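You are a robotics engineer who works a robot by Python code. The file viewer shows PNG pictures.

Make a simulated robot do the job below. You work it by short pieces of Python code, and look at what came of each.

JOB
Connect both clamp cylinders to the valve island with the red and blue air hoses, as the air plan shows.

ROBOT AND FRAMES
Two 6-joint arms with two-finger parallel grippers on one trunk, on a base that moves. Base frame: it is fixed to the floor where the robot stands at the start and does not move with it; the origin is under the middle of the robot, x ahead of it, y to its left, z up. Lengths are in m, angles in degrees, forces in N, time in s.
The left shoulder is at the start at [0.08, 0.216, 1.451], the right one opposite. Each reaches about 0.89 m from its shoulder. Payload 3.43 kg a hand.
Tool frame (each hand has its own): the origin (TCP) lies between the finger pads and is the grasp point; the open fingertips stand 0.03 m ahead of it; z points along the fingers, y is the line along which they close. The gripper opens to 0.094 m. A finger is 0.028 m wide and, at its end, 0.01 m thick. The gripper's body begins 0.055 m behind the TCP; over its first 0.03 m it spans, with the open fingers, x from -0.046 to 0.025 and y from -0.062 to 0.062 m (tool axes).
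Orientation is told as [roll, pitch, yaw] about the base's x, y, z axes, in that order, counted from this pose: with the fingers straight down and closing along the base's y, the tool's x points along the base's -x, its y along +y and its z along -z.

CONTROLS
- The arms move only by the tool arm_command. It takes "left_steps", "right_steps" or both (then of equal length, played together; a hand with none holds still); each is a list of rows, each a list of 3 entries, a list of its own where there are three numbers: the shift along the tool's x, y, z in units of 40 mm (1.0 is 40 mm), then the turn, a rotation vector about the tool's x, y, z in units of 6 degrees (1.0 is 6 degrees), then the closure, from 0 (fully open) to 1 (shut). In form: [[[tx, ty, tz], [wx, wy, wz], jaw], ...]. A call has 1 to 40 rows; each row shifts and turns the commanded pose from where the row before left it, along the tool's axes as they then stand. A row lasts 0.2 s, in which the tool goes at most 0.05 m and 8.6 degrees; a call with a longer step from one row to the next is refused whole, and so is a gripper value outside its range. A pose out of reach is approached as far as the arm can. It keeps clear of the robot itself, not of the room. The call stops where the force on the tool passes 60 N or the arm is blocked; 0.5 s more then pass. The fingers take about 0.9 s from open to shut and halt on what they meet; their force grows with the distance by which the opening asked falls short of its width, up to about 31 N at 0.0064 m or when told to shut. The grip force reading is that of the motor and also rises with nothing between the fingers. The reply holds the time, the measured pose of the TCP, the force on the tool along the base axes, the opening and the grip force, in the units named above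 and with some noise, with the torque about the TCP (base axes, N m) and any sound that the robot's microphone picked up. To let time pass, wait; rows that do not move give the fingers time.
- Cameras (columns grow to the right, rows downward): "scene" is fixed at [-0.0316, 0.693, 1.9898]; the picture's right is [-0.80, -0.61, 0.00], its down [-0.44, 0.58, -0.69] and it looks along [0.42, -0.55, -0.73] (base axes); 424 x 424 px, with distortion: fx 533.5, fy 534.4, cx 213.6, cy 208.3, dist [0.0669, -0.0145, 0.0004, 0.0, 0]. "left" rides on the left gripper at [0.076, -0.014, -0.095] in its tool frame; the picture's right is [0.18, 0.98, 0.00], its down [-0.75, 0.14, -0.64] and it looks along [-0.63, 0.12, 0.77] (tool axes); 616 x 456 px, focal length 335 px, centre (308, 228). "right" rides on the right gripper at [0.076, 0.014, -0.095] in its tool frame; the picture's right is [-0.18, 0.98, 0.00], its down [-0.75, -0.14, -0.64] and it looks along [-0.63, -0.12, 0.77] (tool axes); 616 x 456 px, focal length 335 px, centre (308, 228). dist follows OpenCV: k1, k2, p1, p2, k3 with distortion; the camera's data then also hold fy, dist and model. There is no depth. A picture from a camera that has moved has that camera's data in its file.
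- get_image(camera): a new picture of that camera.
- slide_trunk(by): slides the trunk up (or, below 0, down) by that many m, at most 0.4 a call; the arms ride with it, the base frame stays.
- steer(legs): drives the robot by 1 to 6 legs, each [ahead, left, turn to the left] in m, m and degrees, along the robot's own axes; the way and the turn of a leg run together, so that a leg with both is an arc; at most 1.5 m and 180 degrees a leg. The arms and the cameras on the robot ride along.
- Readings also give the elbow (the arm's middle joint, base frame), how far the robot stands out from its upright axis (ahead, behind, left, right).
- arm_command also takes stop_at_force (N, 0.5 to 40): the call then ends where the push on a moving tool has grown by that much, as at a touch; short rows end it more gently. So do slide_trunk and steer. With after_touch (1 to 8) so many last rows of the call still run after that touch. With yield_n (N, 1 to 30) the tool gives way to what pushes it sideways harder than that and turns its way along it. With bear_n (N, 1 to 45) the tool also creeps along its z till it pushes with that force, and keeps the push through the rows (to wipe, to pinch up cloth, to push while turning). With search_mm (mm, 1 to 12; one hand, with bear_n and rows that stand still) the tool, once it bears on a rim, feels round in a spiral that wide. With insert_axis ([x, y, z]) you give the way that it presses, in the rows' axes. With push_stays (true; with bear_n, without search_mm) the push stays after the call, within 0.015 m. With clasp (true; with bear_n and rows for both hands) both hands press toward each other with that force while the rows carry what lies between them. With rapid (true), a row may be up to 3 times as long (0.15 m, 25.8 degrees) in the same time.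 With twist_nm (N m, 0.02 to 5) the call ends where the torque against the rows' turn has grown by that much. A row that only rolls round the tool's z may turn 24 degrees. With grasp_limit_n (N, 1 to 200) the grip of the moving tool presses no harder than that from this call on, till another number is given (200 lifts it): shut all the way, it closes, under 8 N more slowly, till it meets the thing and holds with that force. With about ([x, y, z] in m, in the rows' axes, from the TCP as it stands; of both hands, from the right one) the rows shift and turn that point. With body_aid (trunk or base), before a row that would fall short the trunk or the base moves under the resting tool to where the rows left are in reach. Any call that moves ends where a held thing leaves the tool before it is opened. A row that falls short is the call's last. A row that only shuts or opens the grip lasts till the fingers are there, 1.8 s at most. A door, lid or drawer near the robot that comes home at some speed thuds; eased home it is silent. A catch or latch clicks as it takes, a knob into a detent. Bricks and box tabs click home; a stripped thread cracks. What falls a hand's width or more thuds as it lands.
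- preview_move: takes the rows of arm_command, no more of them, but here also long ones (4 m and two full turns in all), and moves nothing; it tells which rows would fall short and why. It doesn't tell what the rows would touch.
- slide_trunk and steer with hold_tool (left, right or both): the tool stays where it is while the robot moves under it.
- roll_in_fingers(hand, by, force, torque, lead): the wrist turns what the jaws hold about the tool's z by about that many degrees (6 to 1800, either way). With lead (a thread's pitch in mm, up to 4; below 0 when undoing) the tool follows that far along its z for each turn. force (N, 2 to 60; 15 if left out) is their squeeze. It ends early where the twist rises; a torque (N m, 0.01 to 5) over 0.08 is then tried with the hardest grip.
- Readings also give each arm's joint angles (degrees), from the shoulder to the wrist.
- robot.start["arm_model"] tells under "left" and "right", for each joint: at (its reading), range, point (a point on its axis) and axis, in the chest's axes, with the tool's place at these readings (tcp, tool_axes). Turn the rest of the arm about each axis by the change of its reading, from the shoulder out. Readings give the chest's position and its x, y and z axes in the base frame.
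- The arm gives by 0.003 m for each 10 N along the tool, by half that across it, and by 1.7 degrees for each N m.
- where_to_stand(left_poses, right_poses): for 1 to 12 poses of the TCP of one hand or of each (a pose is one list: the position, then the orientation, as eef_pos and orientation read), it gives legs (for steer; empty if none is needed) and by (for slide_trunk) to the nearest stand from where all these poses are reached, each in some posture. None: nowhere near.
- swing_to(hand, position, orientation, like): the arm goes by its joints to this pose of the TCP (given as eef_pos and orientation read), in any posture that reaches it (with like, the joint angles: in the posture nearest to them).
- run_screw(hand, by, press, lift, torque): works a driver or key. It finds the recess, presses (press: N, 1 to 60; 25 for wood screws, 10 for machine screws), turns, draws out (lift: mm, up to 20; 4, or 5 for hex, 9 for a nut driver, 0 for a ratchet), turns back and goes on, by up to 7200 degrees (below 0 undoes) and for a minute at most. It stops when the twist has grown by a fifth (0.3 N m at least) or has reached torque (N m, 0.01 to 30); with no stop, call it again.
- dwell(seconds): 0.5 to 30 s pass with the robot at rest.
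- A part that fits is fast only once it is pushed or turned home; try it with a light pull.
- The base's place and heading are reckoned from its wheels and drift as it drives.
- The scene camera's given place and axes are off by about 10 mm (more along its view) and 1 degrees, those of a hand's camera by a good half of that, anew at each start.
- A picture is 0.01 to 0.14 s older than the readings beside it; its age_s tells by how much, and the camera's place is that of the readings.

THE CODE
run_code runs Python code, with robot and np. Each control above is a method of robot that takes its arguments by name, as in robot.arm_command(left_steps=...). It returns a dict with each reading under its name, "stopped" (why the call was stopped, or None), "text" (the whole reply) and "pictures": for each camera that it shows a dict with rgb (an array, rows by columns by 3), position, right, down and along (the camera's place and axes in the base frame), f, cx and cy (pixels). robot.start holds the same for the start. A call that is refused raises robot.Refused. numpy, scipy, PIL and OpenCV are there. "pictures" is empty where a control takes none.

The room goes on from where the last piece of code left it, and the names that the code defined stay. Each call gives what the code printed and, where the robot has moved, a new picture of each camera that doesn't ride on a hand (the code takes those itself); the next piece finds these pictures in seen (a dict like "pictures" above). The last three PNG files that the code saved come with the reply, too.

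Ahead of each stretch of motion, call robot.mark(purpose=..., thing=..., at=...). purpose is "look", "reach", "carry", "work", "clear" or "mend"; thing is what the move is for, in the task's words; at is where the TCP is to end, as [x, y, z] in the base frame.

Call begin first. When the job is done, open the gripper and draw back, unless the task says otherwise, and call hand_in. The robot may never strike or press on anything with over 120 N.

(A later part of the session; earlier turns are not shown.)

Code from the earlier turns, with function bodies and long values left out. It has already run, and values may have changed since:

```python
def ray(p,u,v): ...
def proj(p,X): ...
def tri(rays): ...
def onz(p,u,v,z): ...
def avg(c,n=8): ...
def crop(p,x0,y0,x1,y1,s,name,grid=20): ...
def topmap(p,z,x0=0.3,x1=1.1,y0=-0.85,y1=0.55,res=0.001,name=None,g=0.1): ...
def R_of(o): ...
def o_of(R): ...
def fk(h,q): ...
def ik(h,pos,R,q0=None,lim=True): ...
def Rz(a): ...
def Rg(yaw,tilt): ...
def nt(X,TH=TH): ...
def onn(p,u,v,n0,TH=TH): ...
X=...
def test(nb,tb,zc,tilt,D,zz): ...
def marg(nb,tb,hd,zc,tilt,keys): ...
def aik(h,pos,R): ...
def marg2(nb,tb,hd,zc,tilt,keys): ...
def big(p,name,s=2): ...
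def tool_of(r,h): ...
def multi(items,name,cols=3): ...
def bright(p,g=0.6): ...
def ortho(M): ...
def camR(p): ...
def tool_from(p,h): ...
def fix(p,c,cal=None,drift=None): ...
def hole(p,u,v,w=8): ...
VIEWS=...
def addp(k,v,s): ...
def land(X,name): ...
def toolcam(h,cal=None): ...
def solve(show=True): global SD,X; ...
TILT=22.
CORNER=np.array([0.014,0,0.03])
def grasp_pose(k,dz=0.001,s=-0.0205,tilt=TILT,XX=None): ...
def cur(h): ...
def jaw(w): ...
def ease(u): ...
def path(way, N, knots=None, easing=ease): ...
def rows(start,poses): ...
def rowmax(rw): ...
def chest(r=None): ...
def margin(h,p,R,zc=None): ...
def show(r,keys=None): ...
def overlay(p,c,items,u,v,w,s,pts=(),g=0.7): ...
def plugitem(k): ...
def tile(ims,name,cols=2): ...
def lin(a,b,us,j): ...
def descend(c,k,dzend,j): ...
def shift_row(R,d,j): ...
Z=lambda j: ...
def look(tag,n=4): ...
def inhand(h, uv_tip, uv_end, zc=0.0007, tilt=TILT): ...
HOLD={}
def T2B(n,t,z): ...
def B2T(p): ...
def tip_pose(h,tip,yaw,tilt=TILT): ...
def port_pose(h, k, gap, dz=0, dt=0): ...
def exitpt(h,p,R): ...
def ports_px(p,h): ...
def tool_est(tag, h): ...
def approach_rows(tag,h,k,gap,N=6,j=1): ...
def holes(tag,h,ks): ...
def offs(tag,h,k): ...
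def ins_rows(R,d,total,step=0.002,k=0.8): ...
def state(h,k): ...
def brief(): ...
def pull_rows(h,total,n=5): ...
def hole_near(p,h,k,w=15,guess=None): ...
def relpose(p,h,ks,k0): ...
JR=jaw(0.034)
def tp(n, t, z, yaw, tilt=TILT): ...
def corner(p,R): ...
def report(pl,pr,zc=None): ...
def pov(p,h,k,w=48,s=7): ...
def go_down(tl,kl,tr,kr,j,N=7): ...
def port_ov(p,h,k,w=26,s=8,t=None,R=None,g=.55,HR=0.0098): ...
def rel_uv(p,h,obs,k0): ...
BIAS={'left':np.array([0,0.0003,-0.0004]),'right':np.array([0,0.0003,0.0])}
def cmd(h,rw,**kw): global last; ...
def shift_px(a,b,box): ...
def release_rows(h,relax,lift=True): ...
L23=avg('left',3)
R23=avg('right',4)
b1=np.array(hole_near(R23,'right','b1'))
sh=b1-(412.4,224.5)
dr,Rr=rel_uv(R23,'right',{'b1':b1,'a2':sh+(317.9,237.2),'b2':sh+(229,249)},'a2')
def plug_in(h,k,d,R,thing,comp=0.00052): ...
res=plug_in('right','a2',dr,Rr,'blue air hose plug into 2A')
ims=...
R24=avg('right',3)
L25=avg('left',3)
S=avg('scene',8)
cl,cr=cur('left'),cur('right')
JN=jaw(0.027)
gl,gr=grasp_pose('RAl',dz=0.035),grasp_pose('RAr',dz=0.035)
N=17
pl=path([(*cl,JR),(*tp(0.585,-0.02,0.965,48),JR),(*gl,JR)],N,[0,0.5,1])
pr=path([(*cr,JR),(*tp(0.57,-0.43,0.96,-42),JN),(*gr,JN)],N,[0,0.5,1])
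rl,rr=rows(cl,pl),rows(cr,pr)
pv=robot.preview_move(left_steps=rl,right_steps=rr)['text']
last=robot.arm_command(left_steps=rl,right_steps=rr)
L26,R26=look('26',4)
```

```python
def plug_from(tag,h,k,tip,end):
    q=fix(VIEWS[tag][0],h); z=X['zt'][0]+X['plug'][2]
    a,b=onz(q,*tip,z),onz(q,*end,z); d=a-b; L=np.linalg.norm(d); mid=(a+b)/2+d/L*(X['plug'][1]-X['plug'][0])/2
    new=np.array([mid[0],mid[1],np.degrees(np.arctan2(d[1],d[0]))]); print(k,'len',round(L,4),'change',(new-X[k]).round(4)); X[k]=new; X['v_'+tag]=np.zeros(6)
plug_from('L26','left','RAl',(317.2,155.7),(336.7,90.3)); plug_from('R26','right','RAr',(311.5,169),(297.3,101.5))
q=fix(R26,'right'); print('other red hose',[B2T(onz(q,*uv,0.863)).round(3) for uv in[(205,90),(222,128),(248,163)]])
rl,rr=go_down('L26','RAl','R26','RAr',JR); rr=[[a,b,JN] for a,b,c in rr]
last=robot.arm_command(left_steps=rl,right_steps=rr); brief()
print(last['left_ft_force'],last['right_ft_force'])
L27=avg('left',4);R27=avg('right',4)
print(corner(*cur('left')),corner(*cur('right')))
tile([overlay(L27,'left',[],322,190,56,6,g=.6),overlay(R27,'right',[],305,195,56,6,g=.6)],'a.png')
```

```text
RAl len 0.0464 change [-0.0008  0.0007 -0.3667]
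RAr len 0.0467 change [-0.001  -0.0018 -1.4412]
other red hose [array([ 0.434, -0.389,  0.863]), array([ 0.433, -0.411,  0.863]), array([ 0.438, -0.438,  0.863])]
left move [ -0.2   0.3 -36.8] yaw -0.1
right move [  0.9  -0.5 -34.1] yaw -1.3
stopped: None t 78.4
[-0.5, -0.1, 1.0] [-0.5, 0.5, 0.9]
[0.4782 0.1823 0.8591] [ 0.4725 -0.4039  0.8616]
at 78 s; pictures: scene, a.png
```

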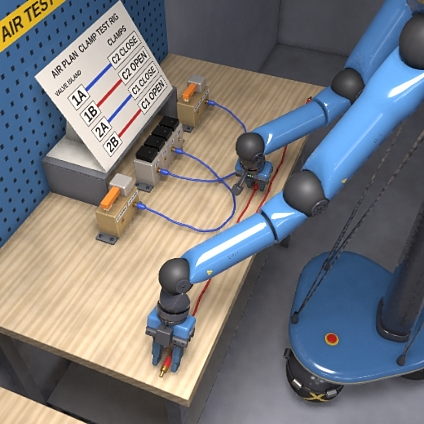

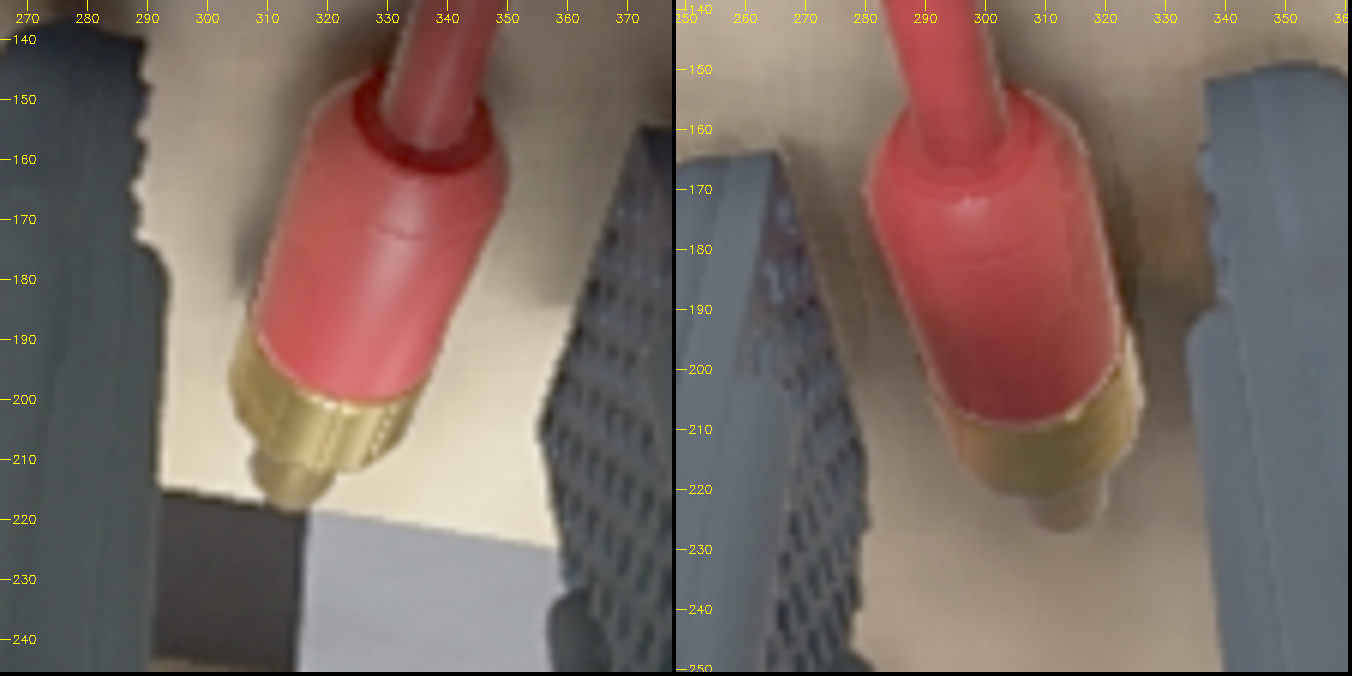

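```python
tl,Rl=tool_of(last,'left'); tr,Rr=tool_of(last,'right')
last=robot.arm_command(left_steps=[shift_row(Rl,[0,0,0.0005],0.72),Z(1)],right_steps=[shift_row(Rr,[0,0,-0.0007],0.75),Z(1)]); brief(); print(last['left_width'],last['left_finger_force'],last['right_width'],last['right_finger_force'],last['left_ft_force'],last['right_ft_force'])
L28=avg('left',4);R28=avg('right',4)
print(corner(*cur('left')),corner(*cur('right')))
tile([overlay(L28,'left',[],322,190,56,6,g=.55),overlay(R28,'right',[],305,195,56,6,g=.55)],'a.png')
```

```text
stopped: None t 79.6
0.0144 30.8 0.0141 31.1 [-0.3, -0.8, -0.2] [-0.7, -0.2, 0.7]
[0.4783 0.1824 0.8591] [ 0.4718 -0.4046  0.8612]
at 80 s; pictures: scene, a.png
```

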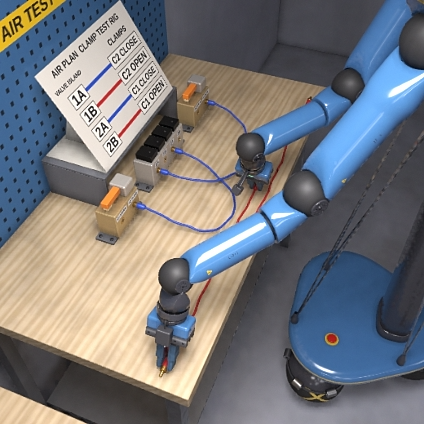

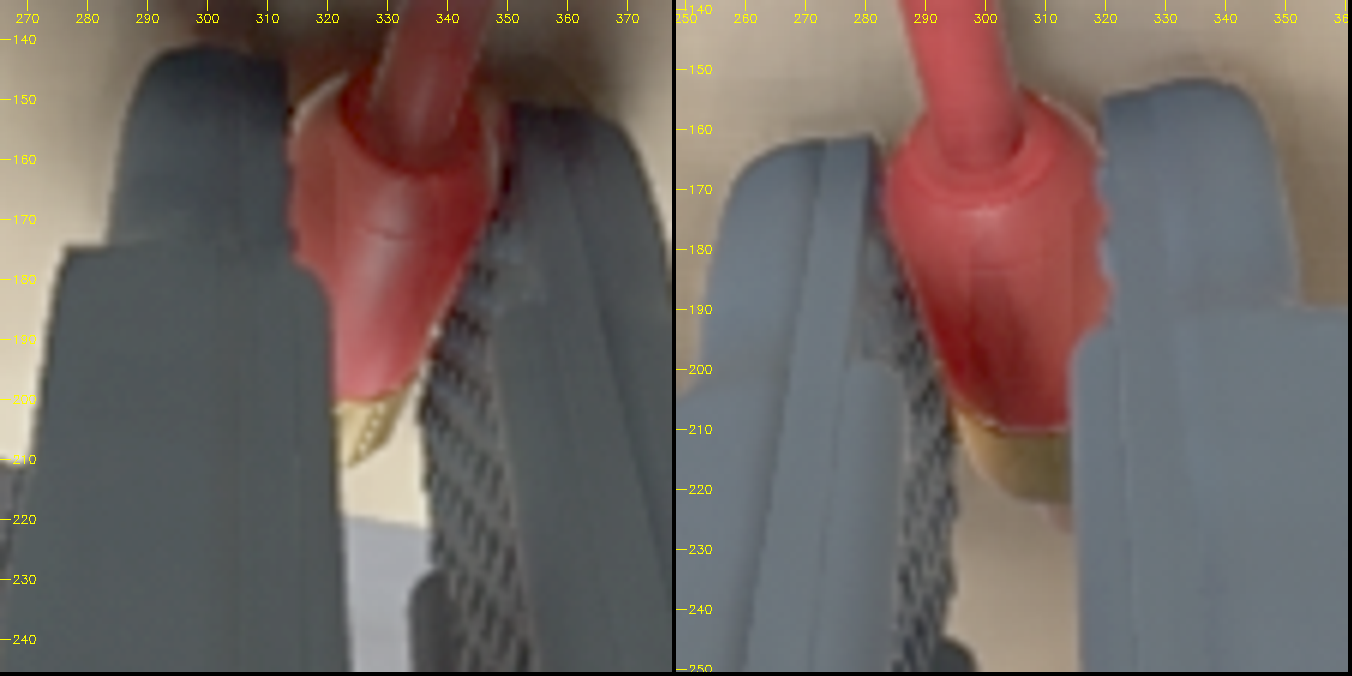

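```python
HOLD['left']=inhand('left',(312.6,211),(334.3,152.7),zc=0.0002)[0]; HOLD['right']=inhand('right',(314.8,220.3),(298.5,162.7),zc=0.0013)[0]
for h in HOLD: print(h,Rg(0,TILT)@(HOLD[h]-CORNER))
cl,cr=cur('left'),cur('right')
wl=[(*cl,1),(*tp(0.483,0.172,0.895,89),1),(*tp(0.555,0.09,0.975,62),1),(*tp(0.645,-0.06,0.965,20),1),(*tp(0.68,-0.111,0.915,3),1),(*port_pose('left','L1',0.012),1)]
wr=[(*cr,1),(*tp(0.478,-0.405,0.895,-87),1),(*tp(0.555,-0.435,0.975,-58),1),(*tp(0.645,-0.475,0.965,-18),1),(*tp(0.68,-0.481,0.915,-2),1),(*port_pose('right','b2',0.012),1)]
N=24; kn=[0,0.11,0.38,0.68,0.89,1]
pl=path(wl,N,kn);pr=path(wr,N,kn); rl,rr=rows(cl,pl),rows(cr,pr)
print(rowmax(rl),rowmax(rr)); report(pl,pr)
print([round(float(np.linalg.norm(exitpt('left',*a[:2])-exitpt('right',*b[:2]))),3) for a,b in zip([cl]+pl,[cr]+pr)])
pv=robot.preview_move(left_steps=rl,right_steps=rr)['text']; print(pv)
```

```text
left [ 0.0418 -0.0005  0.0076]
right [ 0.0405 -0.0007  0.0065]
(np.float64(0.038), np.float64(8.87)) (np.float64(0.0259), np.float64(8.35))
[0.478 0.182 0.864] 91 (0.03, 63.5) | [ 0.472 -0.404  0.866] -90 (0.058, 102.7)
[0.479 0.18  0.871] 91 (0.035, 65.4) | [ 0.473 -0.404  0.872] -90 (0.062, 103.9)
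[0.48  0.178 0.88 ] 90 (0.041, 67.6) | [ 0.474 -0.404  0.881] -89 (0.067, 105.3)
[0.482 0.174 0.891] 89 (0.049, 70.1) | [ 0.477 -0.405  0.891] -88 (0.073, 106.9)
[0.486 0.168 0.904] 88 (0.059, 72.8) | [ 0.481 -0.406  0.904] -86 (0.08, 108.7)
[0.494 0.158 0.92 ] 85 (0.071, 75.9) | [ 0.49  -0.409  0.92 ] -82 (0.089, 110.4)
[0.506 0.145 0.939] 80 (0.085, 79.0) | [ 0.504 -0.414  0.938] -77 (0.1, 111.8)
[0.522 0.128 0.957] 74 (0.098, 81.8) | [ 0.521 -0.421  0.957] -71 (0.11, 112.3)
[0.54  0.108 0.97 ] 68 (0.108, 83.8) | [ 0.539 -0.429  0.97 ] -64 (0.117, 111.6)
[0.557 0.088 0.975] 61 (0.114, 84.3) | [ 0.557 -0.436  0.975] -57 (0.121, 109.3)
[0.574 0.062 0.975] 54 (0.119, 84.1) | [ 0.574 -0.444  0.975] -50 (0.123, 106.0)
[0.593 0.03  0.973] 45 (0.124, 84.0) | [ 0.593 -0.452  0.973] -42 (0.125, 102.1)
[ 0.612 -0.003  0.971] 36 (0.126, 83.7) | [ 0.612 -0.461  0.971] -33 (0.126, 98.1)
[ 0.629 -0.033  0.969] 28 (0.125, 83.2) | [ 0.629 -0.469  0.969] -25 (0.126, 94.4)
[ 0.643 -0.056  0.966] 21 (0.122, 82.6) | [ 0.643 -0.474  0.966] -19 (0.123, 91.3)
[ 0.653 -0.073  0.959] 16 (0.116, 81.4) | [ 0.653 -0.477  0.959] -14 (0.119, 88.2)
[ 0.662 -0.089  0.946] 11 (0.107, 79.2) | [ 0.662 -0.479  0.946] -9 (0.11, 84.3)
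[ 0.669 -0.101  0.932] 7 (0.097, 76.6) | [ 0.67  -0.48   0.932] -6 (0.1, 80.5)
[ 0.676 -0.108  0.92 ] 4 (0.087, 74.3) | [ 0.676 -0.481  0.92 ] -3 (0.091, 77.4)
[ 0.682 -0.112  0.913] 3 (0.078, 72.6) | [ 0.682 -0.481  0.913] -2 (0.084, 75.4)
[ 0.687 -0.114  0.908] 1 (0.072, 71.3) | [ 0.687 -0.481  0.909] -1 (0.078, 74.0)
[ 0.691 -0.116  0.905] 1 (0.068, 70.3) | [ 0.691 -0.48   0.906] 0 (0.074, 72.9)
[ 0.693 -0.117  0.902] 0 (0.064, 69.7) | [ 0.694 -0.48   0.904] 0 (0.071, 72.1)
[ 0.695 -0.117  0.901] 0 (0.062, 69.2) | [ 0.696 -0.479  0.902] 0 (0.068, 71.7)
[0.577, 0.576, 0.575, 0.572, 0.569, 0.564, 0.558, 0.55, 0.54, 0.528, 0.515, 0.498, 0.476, 0.453, 0.432, 0.415, 0.402, 0.389, 0.379, 0.372, 0.369, 0.367, 0.365, 0.363, 0.363]
every row is in reach
at 80 s; pictures: scene
```

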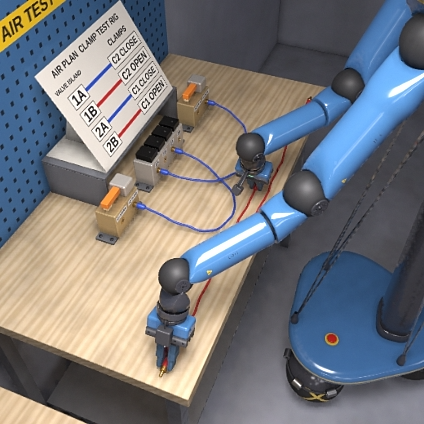

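```python
N=26
pl=path(wl,N,kn);pr=path(wr,N,kn); rl,rr=rows(cl,pl),rows(cr,pr); print(rowmax(rl),rowmax(rr))
robot.mark(purpose='carry',thing='red air hose to C1 OPEN and 2B',at=[float(v) for v in port_pose('left','L1',0)[0]])
last=robot.arm_command(left_steps=rl,right_steps=rr); brief(); state('left','L1'); state('right','b2')
L29=avg('left',5);R29=avg('right',5)
tile([crop(bright(L29,.7),0,0,616,456,1,None,50),crop(bright(R29,.7),0,0,616,456,1,None,50)],'a.png'); S=avg('scene',6); crop(S,90,90,320,320,4,'c.png')
HRr=0.0104
tile([port_ov(L29,'left','L2',HR=HRr),port_ov(L29,'left','L1',HR=HRr),overlay(L29,'left',[],328,180,44,5,g=.45),port_ov(R29,'right','b2',HR=HRr),port_ov(R29,'right','b1',HR=HRr),port_ov(R29,'right','R1',HR=HRr),overlay(R29,'right',[],305,195,44,5,g=.45),port_ov(R29,'right','a2',HR=HRr)],'b.png',3)
```

```text
(np.float64(0.0352), np.float64(8.2)) (np.float64(0.0239), np.float64(7.72))
stopped: None t 85.8
left L1 port-tip mm [16.1  1.5 -1.8] force ntz [-0.8  0.4 -0.6] torque [-0.02  0.02  0.01] w 0.0144
right b2 port-tip mm [16.   0.1  0.4] force ntz [-0.5 -0.6 -0.5] torque [ 0.01  0.03 -0.04] w 0.014
at 86 s; pictures: scene, a.png, c.png, b.png
```

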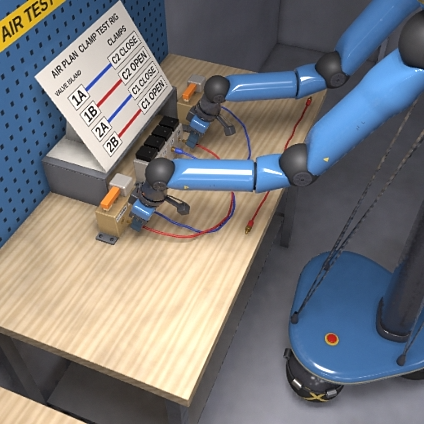

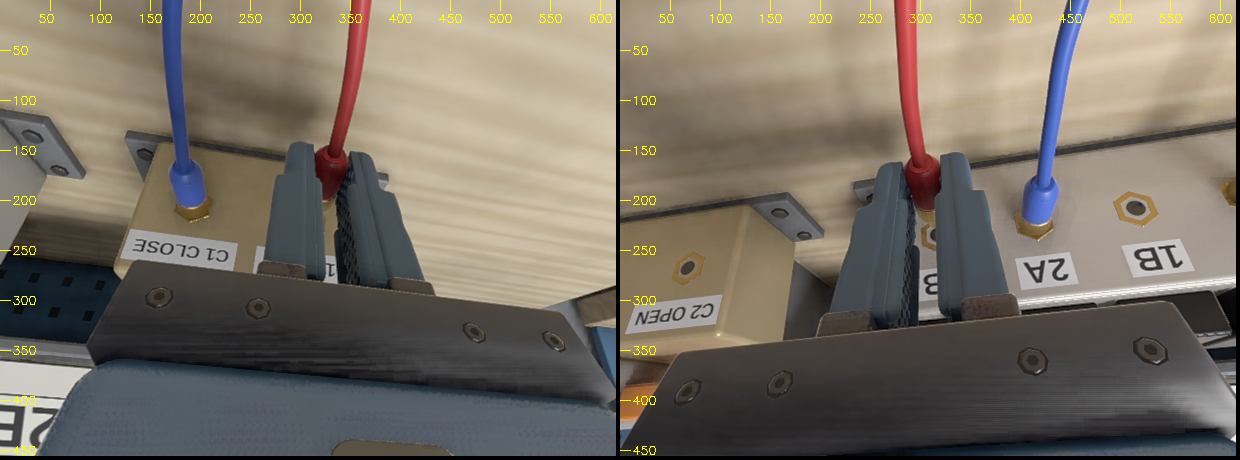

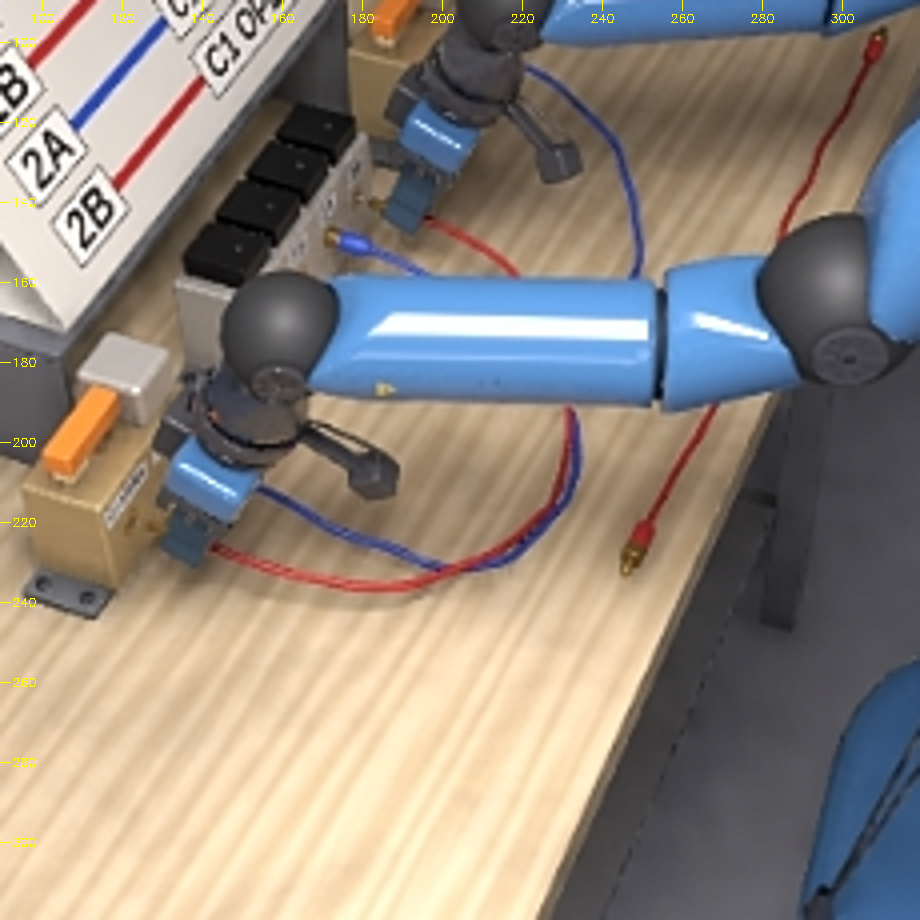

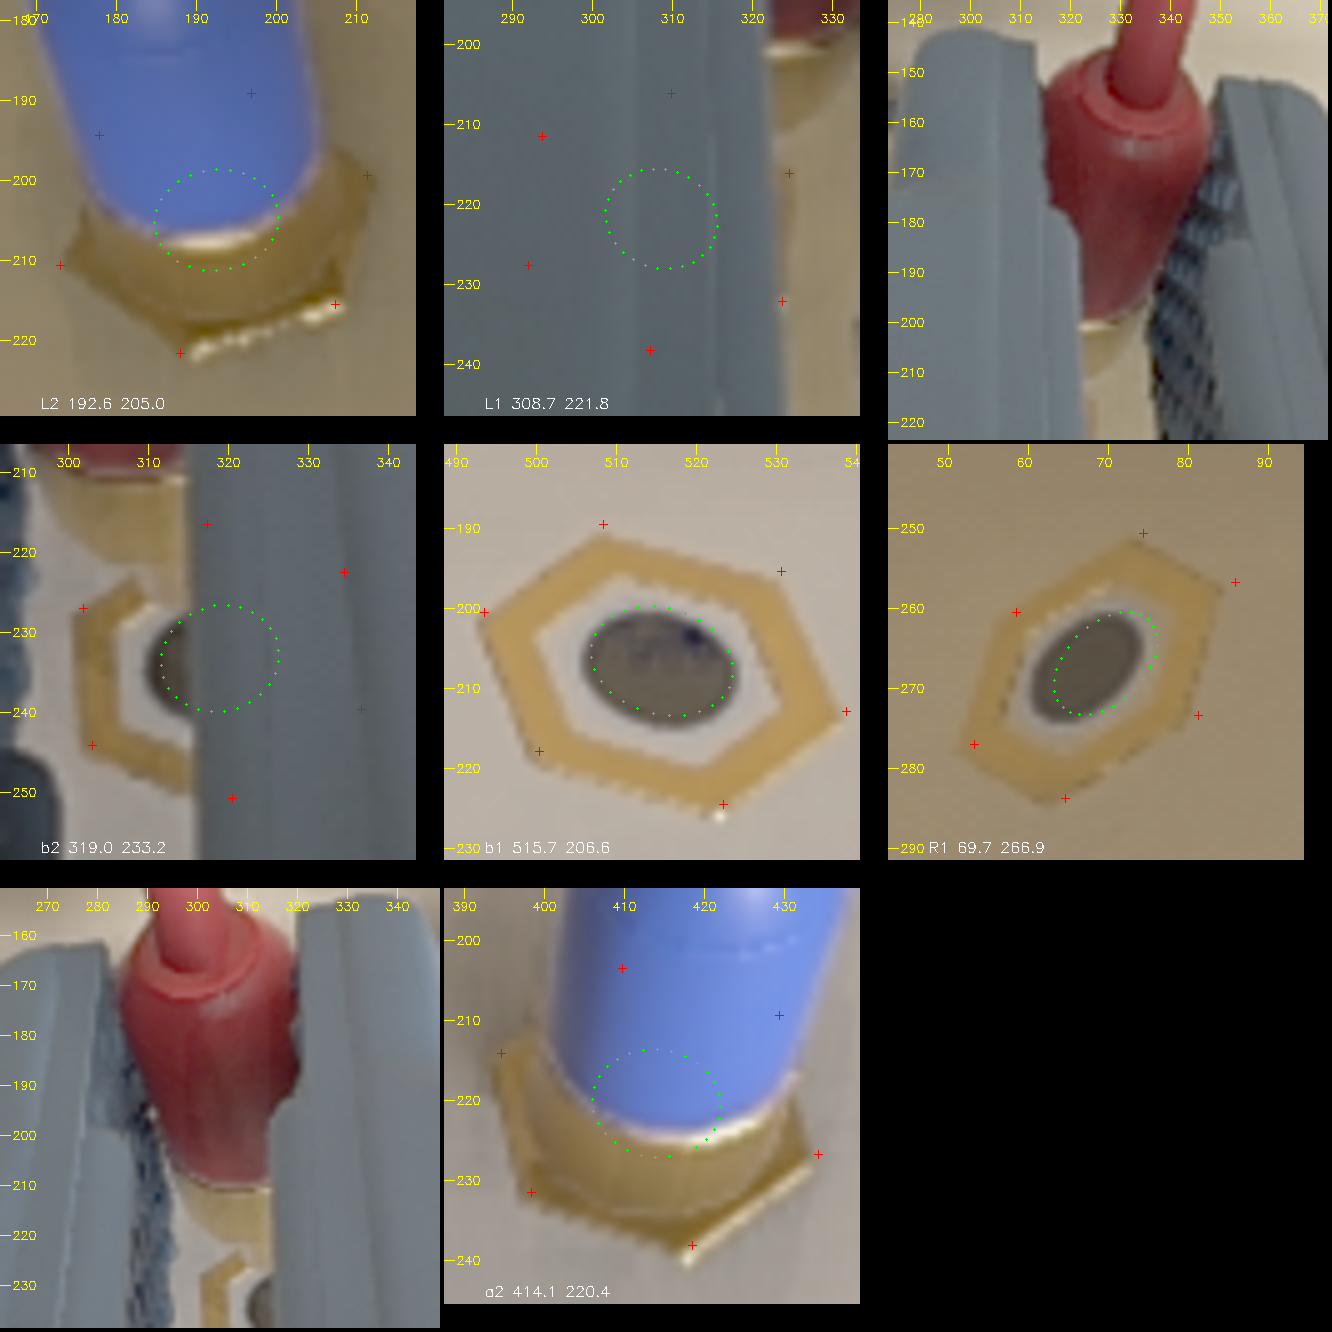

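```python
dl,Rl=rel_uv(L29,'left',{'L2':(193.4,205.2)},'L1')
res=plug_in('left','L1',dl,Rl,'red air hose plug into C1 OPEN')
if res:
    tile([overlay(p,'left',[],260,200,100,3,g=.5) for p in res if p is not None]+[overlay(p,'left',[],326,200,22,10,g=.55) for p in res if p is not None],'a.png')
    if res[1] is not None: print(shift_px(res[0],res[1],(120,190,250,260)))
```

```text
left L1 port-tip [14.8  0.7 -1.5] [ -0.02 -22.13  16.53]
stopped: None t 87.3
left L1 port-tip mm [-0.6 -0.2 -1.3] force ntz [-2.3 -1.3 -2.1] torque [-0.03  0.1  -0.08] w 0.0144
stopped: None t 89.2
  > heard: snap
left L1 port-tip mm [-11.2   1.4  -0.6] force ntz [-14.2  -0.6   0.9] torque [0.02 0.36 0.  ] w 0.0144
stopped: None t 90.5
  > left_mean force: [4.18, 2.85, -2.57]
  > right_mean force: [0.03, 0.0, -0.55]
left L1 port-tip mm [-10.4   0.6  -1.1] force ntz [ 5.   2.  -2.9] torque [ 0.09 -0.02  0.05] w 0.0144
[0.4  0.88]
at 91 s; pictures: scene, a.png
```

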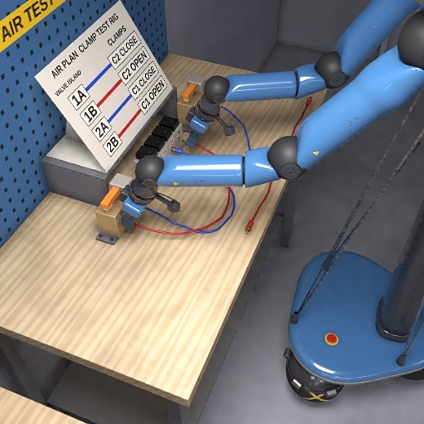

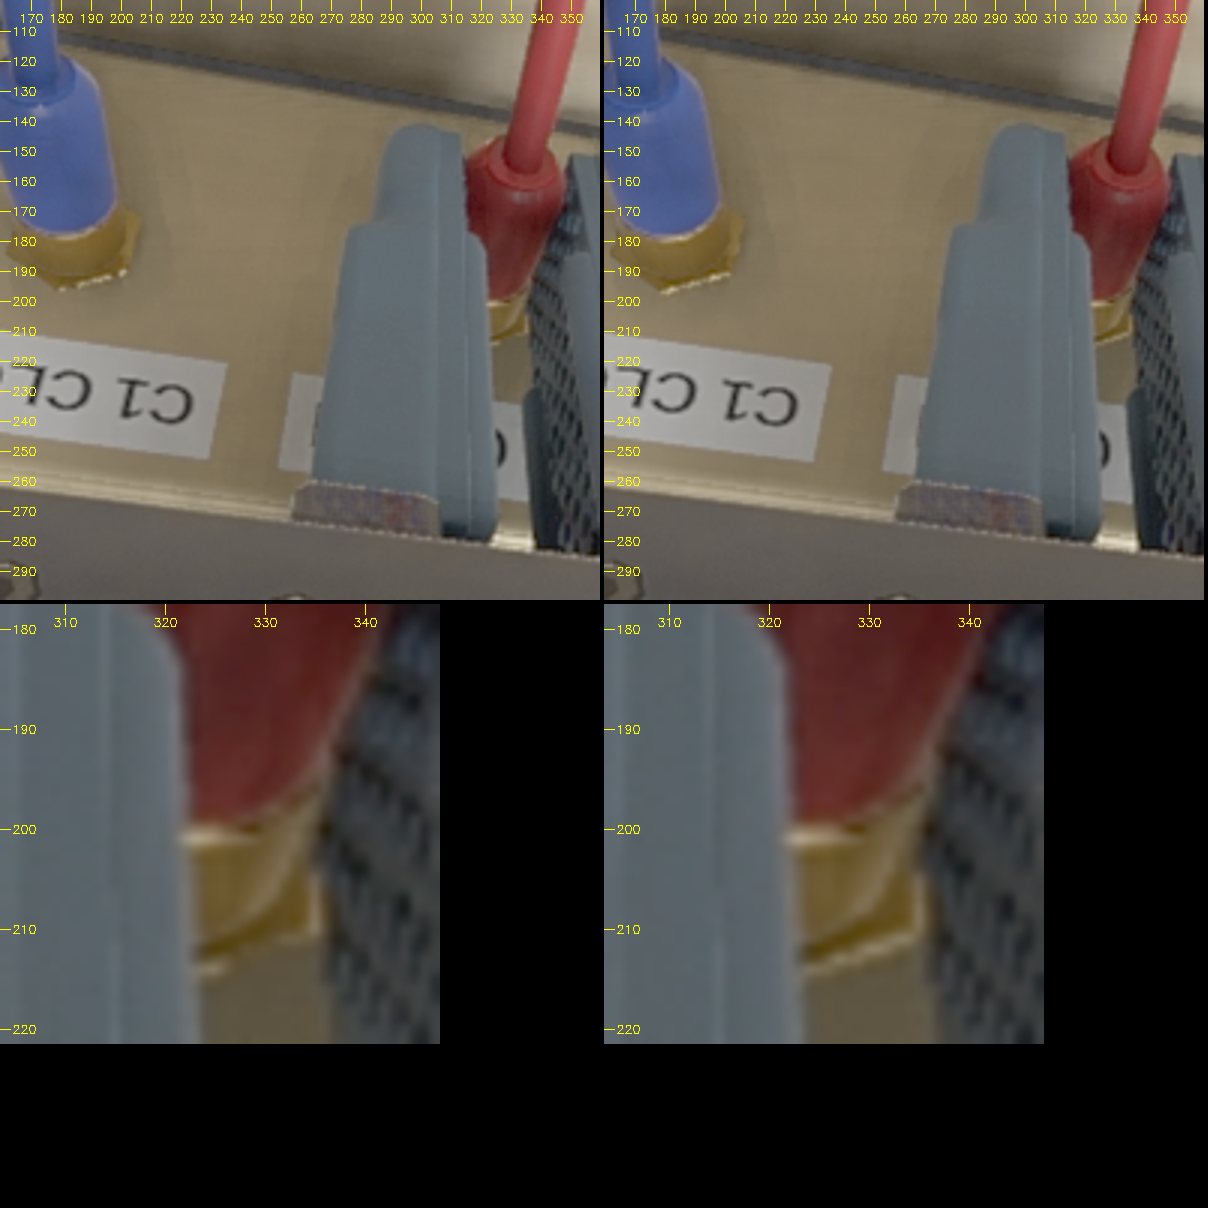

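```python
robot.mark(purpose='clear',thing='red air hose at C1 OPEN',at=[float(v) for v in port_pose('left','L1',0,dz=0.02)[0]])
cmd('left',release_rows('left',0.0025)); print(last['left_width'])
L30=avg('left',3); R30=avg('right',4); b1=np.array(hole_near(R30,'right','b1')); r1=np.array(hole_near(R30,'right','R1',w=13)); print(b1,r1)
sh=(b1-(515.4,207.7)+r1-(67.5,267.5))/2; print(sh); assert np.abs(sh).max()<2.5
dr,Rr=rel_uv(R30,'right',{'b1':b1,'R1':r1,'b2':sh+(317.7,234.1),'a2':sh+(413,221.3)},'b2')
def plug_in(h,k,d,R,thing):
    robot.mark(purpose='work',thing=thing,at=[float(v) for v in port_pose(h,k,-0.0136)[0]])
    d=d-BIAS[h]; tot=d[0]+0.002; n=int(np.ceil(tot/0.004))
    rw=[shift_row(R,T2B(tot/n,d[1]/2*(i<2),d[2]/2*(i<2)),1) for i in range(n)]
    cmd(h,rw,stop_at_force=7); state(h,k)
    if last['stopped']: return None
    cmd(h,ins_rows(R,np.zeros(3),0.0185,step=0.0026),stop_at_force=30); state(h,k)
    snap='snap' in last['text']; home=avg(h,3); f=-B2T(last[h+'_ft_force'])[0]
    if last['stopped'] or not snap or f<14: return home,None
    cmd(h,pull_rows(h,0.0125,4)); state(h,k)
    return home,avg(h,3)
res=plug_in('right','b2',dr,Rr,'red air hose plug into 2B')
ims=[overlay(L30,'left',[],300,185,80,4,g=.6)]
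if res:
    ims+=[overlay(p,'right',[],305,205,34,9,g=.5) for p in res if p is not None]
    if res[1] is not None: print(shift_px(res[0],res[1],(385,170,470,280)))
tile(ims,'a.png')
```

```text
stopped: None t 92.1
0.0344
[514.53 208.81] [ 67.65 268.31]
[-0.36  0.96]
right b2 port-tip [15.1 -0.9  0.6] [ -0.2  -21.71  16.22]
stopped: None t 93.5
right b2 port-tip mm [ 2.   1.5 -0.4] force ntz [-3.7 -1.   3.5] torque [ 0.02 -0.04 -0.03] w 0.014
stopped: None t 95.2
  > heard: snap
right b2 port-tip mm [-9.   1.1 -1.7] force ntz [-18.1  -2.7   5.3] torque [-0.    0.24 -0.03] w 0.014
stopped: None t 96.4
  > left_mean force: [0.04, -0.2, 0.27]
  > right_mean force: [1.39, -0.6, 2.12]
right b2 port-tip mm [-9.   1.  -1.9] force ntz [ 2.4 -1.1  2.6] torque [ 0.01 -0.08 -0.01] w 0.014
[0.02 0.22]
at 96 s; pictures: scene, a.png
```

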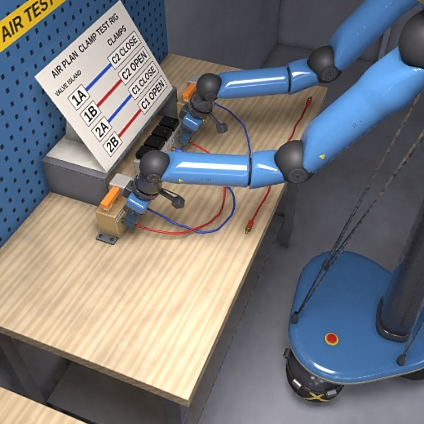

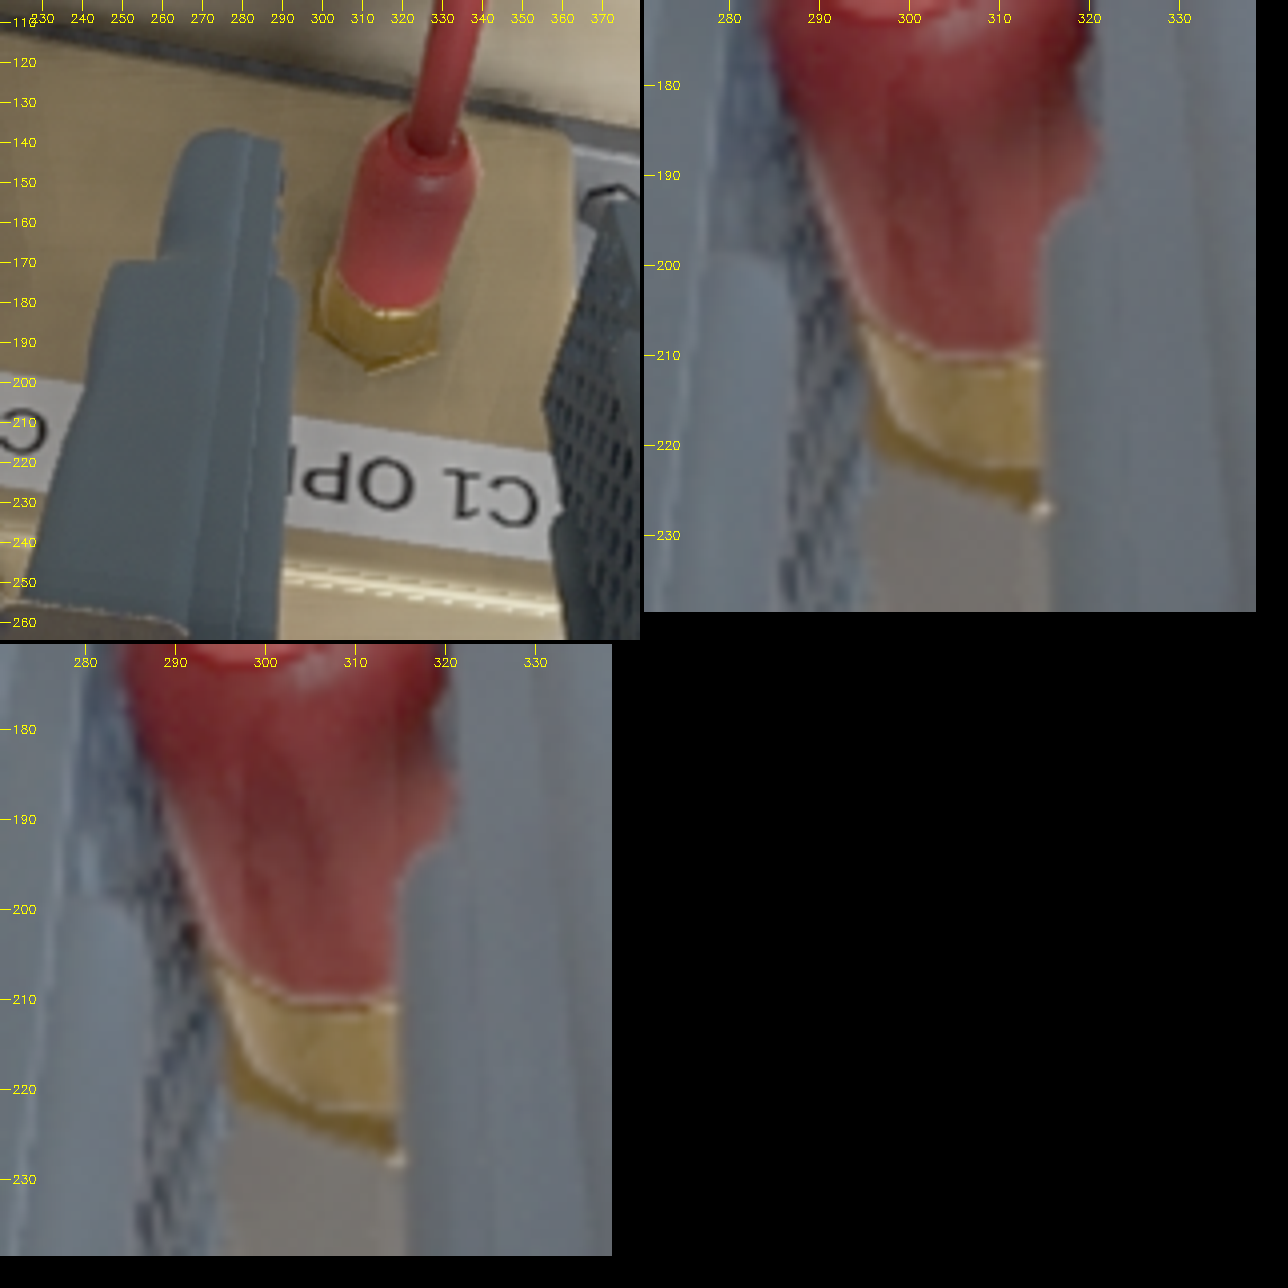

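```python
cmd('right',pull_rows('right',0.0018,1)); state('right','b2')
p=avg('right',3); print(shift_px(res[0],p,(385,170,470,280)))
S=avg('scene',6)
tile([overlay(p,'right',[],305,205,34,9,g=.5)]+[pov(S,'scene',k,14,12) for k in ['RBl','RBr']],'a.png',3)
cl,cr=cur('left'),cur('right'); print(corner(*cl),corner(*cr))
```

```text
stopped: None t 97.1
  > left_mean force: [-0.22, 0.41, 0.31]
  > right_mean force: [5.71, 1.73, 0.88]
right b2 port-tip mm [-8.   2.2  0.4] force ntz [ 6.  -0.2  0.4] torque [-0.02 -0.14 -0.02] w 0.014
[0.01 0.36]
[ 0.7097 -0.1167  0.9217] [ 0.7207 -0.4797  0.9034]
at 97 s; pictures: scene, a.png
```

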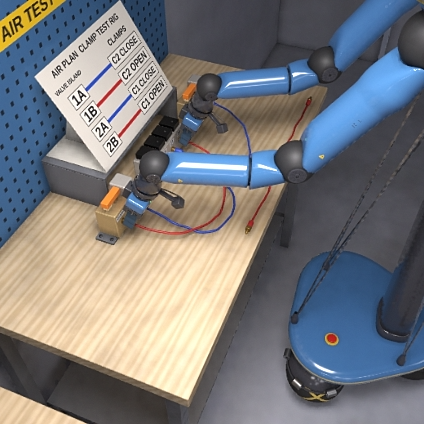

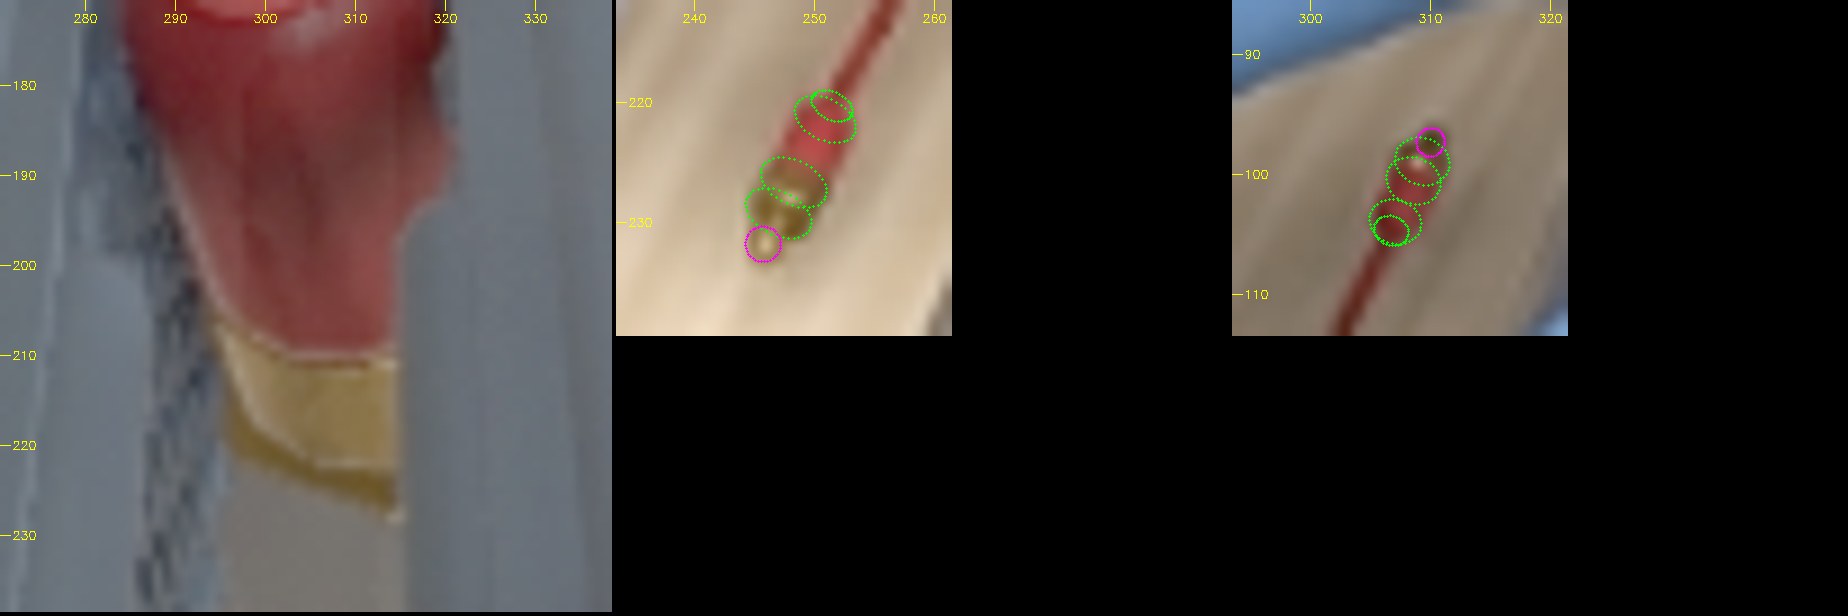

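```python
robot.mark(purpose='clear',thing='red air hose at 2B',at=[float(v) for v in cr[0]])
cmd('right',release_rows('right',0.003,lift=False)); assert last['right_width']>0.028
R31=avg('right',3)
cl,cr=cur('left'),cur('right')
gl,gr=grasp_pose('RBl',dz=0.035),grasp_pose('RBr',dz=0.035)
N=20
pl=path([(*cl,JR),(*tp(0.675,-0.125,0.95,7),JR),(*tp(0.55,-0.2,0.95,48),JR),(*gl,JR)],N,[0,0.17,0.56,1])
pr=path([(*cr,JR),(*tp(0.692,-0.483,0.945,-3),JR),(*tp(0.56,-0.66,0.955,-45),JR),(*gr,JR)],N,[0,0.17,0.56,1])
rl,rr=rows(cl,pl),rows(cr,pr); print(rowmax(rl),rowmax(rr)); report(pl,pr)
pv=robot.preview_move(left_steps=rl,right_steps=rr)['text']; print(pv)
assert pv.startswith('every row') and max(rowmax(rl)[1],rowmax(rr)[1])<8.6 and max(rowmax(rl)[0],rowmax(rr)[0])<0.05
robot.mark(purpose='reach',thing='second red air hose, both plugs',at=[float(v) for v in grasp_pose('RBl')[0]])
last=robot.arm_command(left_steps=rl,right_steps=rr); brief()
L32,R32=look('32',4)
print(corner(*cur('left')),corner(*cur('right')))
tile([pov(L32,'left','RBl',56,6),pov(R32,'right','RBr',56,6),overlay(R31,'right',[],305,215,80,4,g=.6)],'a.png')
```

```text
stopped: None t 98.2
(np.float64(0.0284), np.float64(8.18)) (np.float64(0.0473), np.float64(9.01))
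[ 0.705 -0.117  0.925] 1 (0.069, 72.4) | [ 0.717 -0.48   0.908] 0 (0.056, 70.5)
[ 0.7   -0.118  0.931] 1 (0.076, 74.2) | [ 0.713 -0.479  0.917] 0 (0.064, 72.8)
[ 0.694 -0.12   0.94 ] 3 (0.087, 76.5) | [ 0.707 -0.48   0.929] -1 (0.074, 75.6)
[ 0.684 -0.122  0.947] 5 (0.099, 78.8) | [ 0.7   -0.481  0.94 ] -2 (0.086, 78.6)
[ 0.673 -0.126  0.95 ] 8 (0.112, 80.3) | [ 0.69  -0.484  0.945] -3 (0.096, 80.9)
[ 0.657 -0.133  0.95 ] 12 (0.127, 81.5) | [ 0.676 -0.495  0.948] -7 (0.111, 83.5)
[ 0.638 -0.143  0.95 ] 18 (0.146, 83.0) | [ 0.656 -0.518  0.951] -12 (0.133, 87.1)
[ 0.615 -0.157  0.95 ] 25 (0.166, 84.9) | [ 0.632 -0.551  0.953] -20 (0.159, 91.1)
[ 0.591 -0.173  0.95 ] 33 (0.186, 87.2) | [ 0.606 -0.59   0.954] -29 (0.186, 94.8)
[ 0.568 -0.188  0.95 ] 42 (0.203, 89.8) | [ 0.58  -0.63   0.955] -38 (0.21, 97.9)
[ 0.548 -0.202  0.95 ] 49 (0.216, 92.4) | [ 0.557 -0.664  0.955] -46 (0.229, 100.1)
[ 0.529 -0.214  0.948] 55 (0.225, 94.7) | [ 0.537 -0.694  0.953] -53 (0.243, 101.3)
[ 0.512 -0.225  0.943] 62 (0.23, 96.6) | [ 0.518 -0.724  0.947] -60 (0.253, 101.5)
[ 0.496 -0.235  0.935] 68 (0.232, 98.2) | [ 0.501 -0.751  0.94 ] -66 (0.258, 100.9)
[ 0.481 -0.245  0.927] 73 (0.231, 99.4) | [ 0.485 -0.777  0.931] -71 (0.259, 99.8)
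[ 0.469 -0.253  0.919] 78 (0.229, 100.4) | [ 0.471 -0.8    0.922] -77 (0.258, 98.5)
[ 0.458 -0.261  0.911] 82 (0.227, 101.1) | [ 0.459 -0.82   0.913] -81 (0.255, 97.0)
[ 0.45  -0.267  0.904] 85 (0.224, 101.7) | [ 0.45  -0.837  0.905] -85 (0.251, 95.7)
[ 0.444 -0.271  0.898] 88 (0.222, 102.0) | [ 0.443 -0.849  0.899] -87 (0.247, 94.7)
[ 0.44  -0.274  0.895] 89 (0.22, 102.3) | [ 0.439 -0.857  0.895] -89 (0.244, 94.0)
every row is in reach
Traceback (most recent call last):
  File "code65", line 12, in <module>
    assert pv.startswith('every row') and max(rowmax(rl)[1],rowmax(rr)[1])<8.6 and max(rowmax(rl)[0],rowmax(rr)[0])<0.05
           ^^^^^^^^^^^^^^^^^^^^^^^^^^^^^^^^^^^^^^^^^^^^^^^^^^^^^^^^^^^^^^^^^^^^^^^^^^^^^^^^^^^^^^^^^^^^^^^^^^^^^^^^^^^^^
AssertionError
at 98 s; pictures: scene
```

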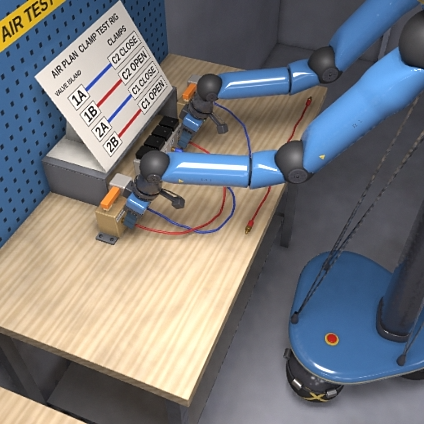

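```python
N=22
pl=path([(*cl,JR),(*tp(0.675,-0.125,0.95,7),JR),(*tp(0.55,-0.2,0.95,48),JR),(*gl,JR)],N,[0,0.17,0.56,1])
pr=path([(*cr,JR),(*tp(0.692,-0.483,0.945,-3),JR),(*tp(0.56,-0.66,0.955,-45),JR),(*gr,JR)],N,[0,0.17,0.56,1])
rl,rr=rows(cl,pl),rows(cr,pr); print(rowmax(rl),rowmax(rr))
robot.mark(purpose='reach',thing='second red air hose, both plugs',at=[float(v) for v in grasp_pose('RBl')[0]])
last=robot.arm_command(left_steps=rl,right_steps=rr); brief()
L32,R32=look('32',4)
print(corner(*cur('left')),corner(*cur('right')))
tile([pov(L32,'left','RBl',56,6),pov(R32,'right','RBr',56,6),overlay(R31,'right',[],305,215,80,4,g=.6)],'a.png')
```

```text
(np.float64(0.0259), np.float64(7.48)) (np.float64(0.0433), np.float64(8.24))
stopped: None t 103.3
[ 0.4388 -0.2725  0.8968] [ 0.4415 -0.8591  0.8962]
at 103 s; pictures: scene, a.png
```

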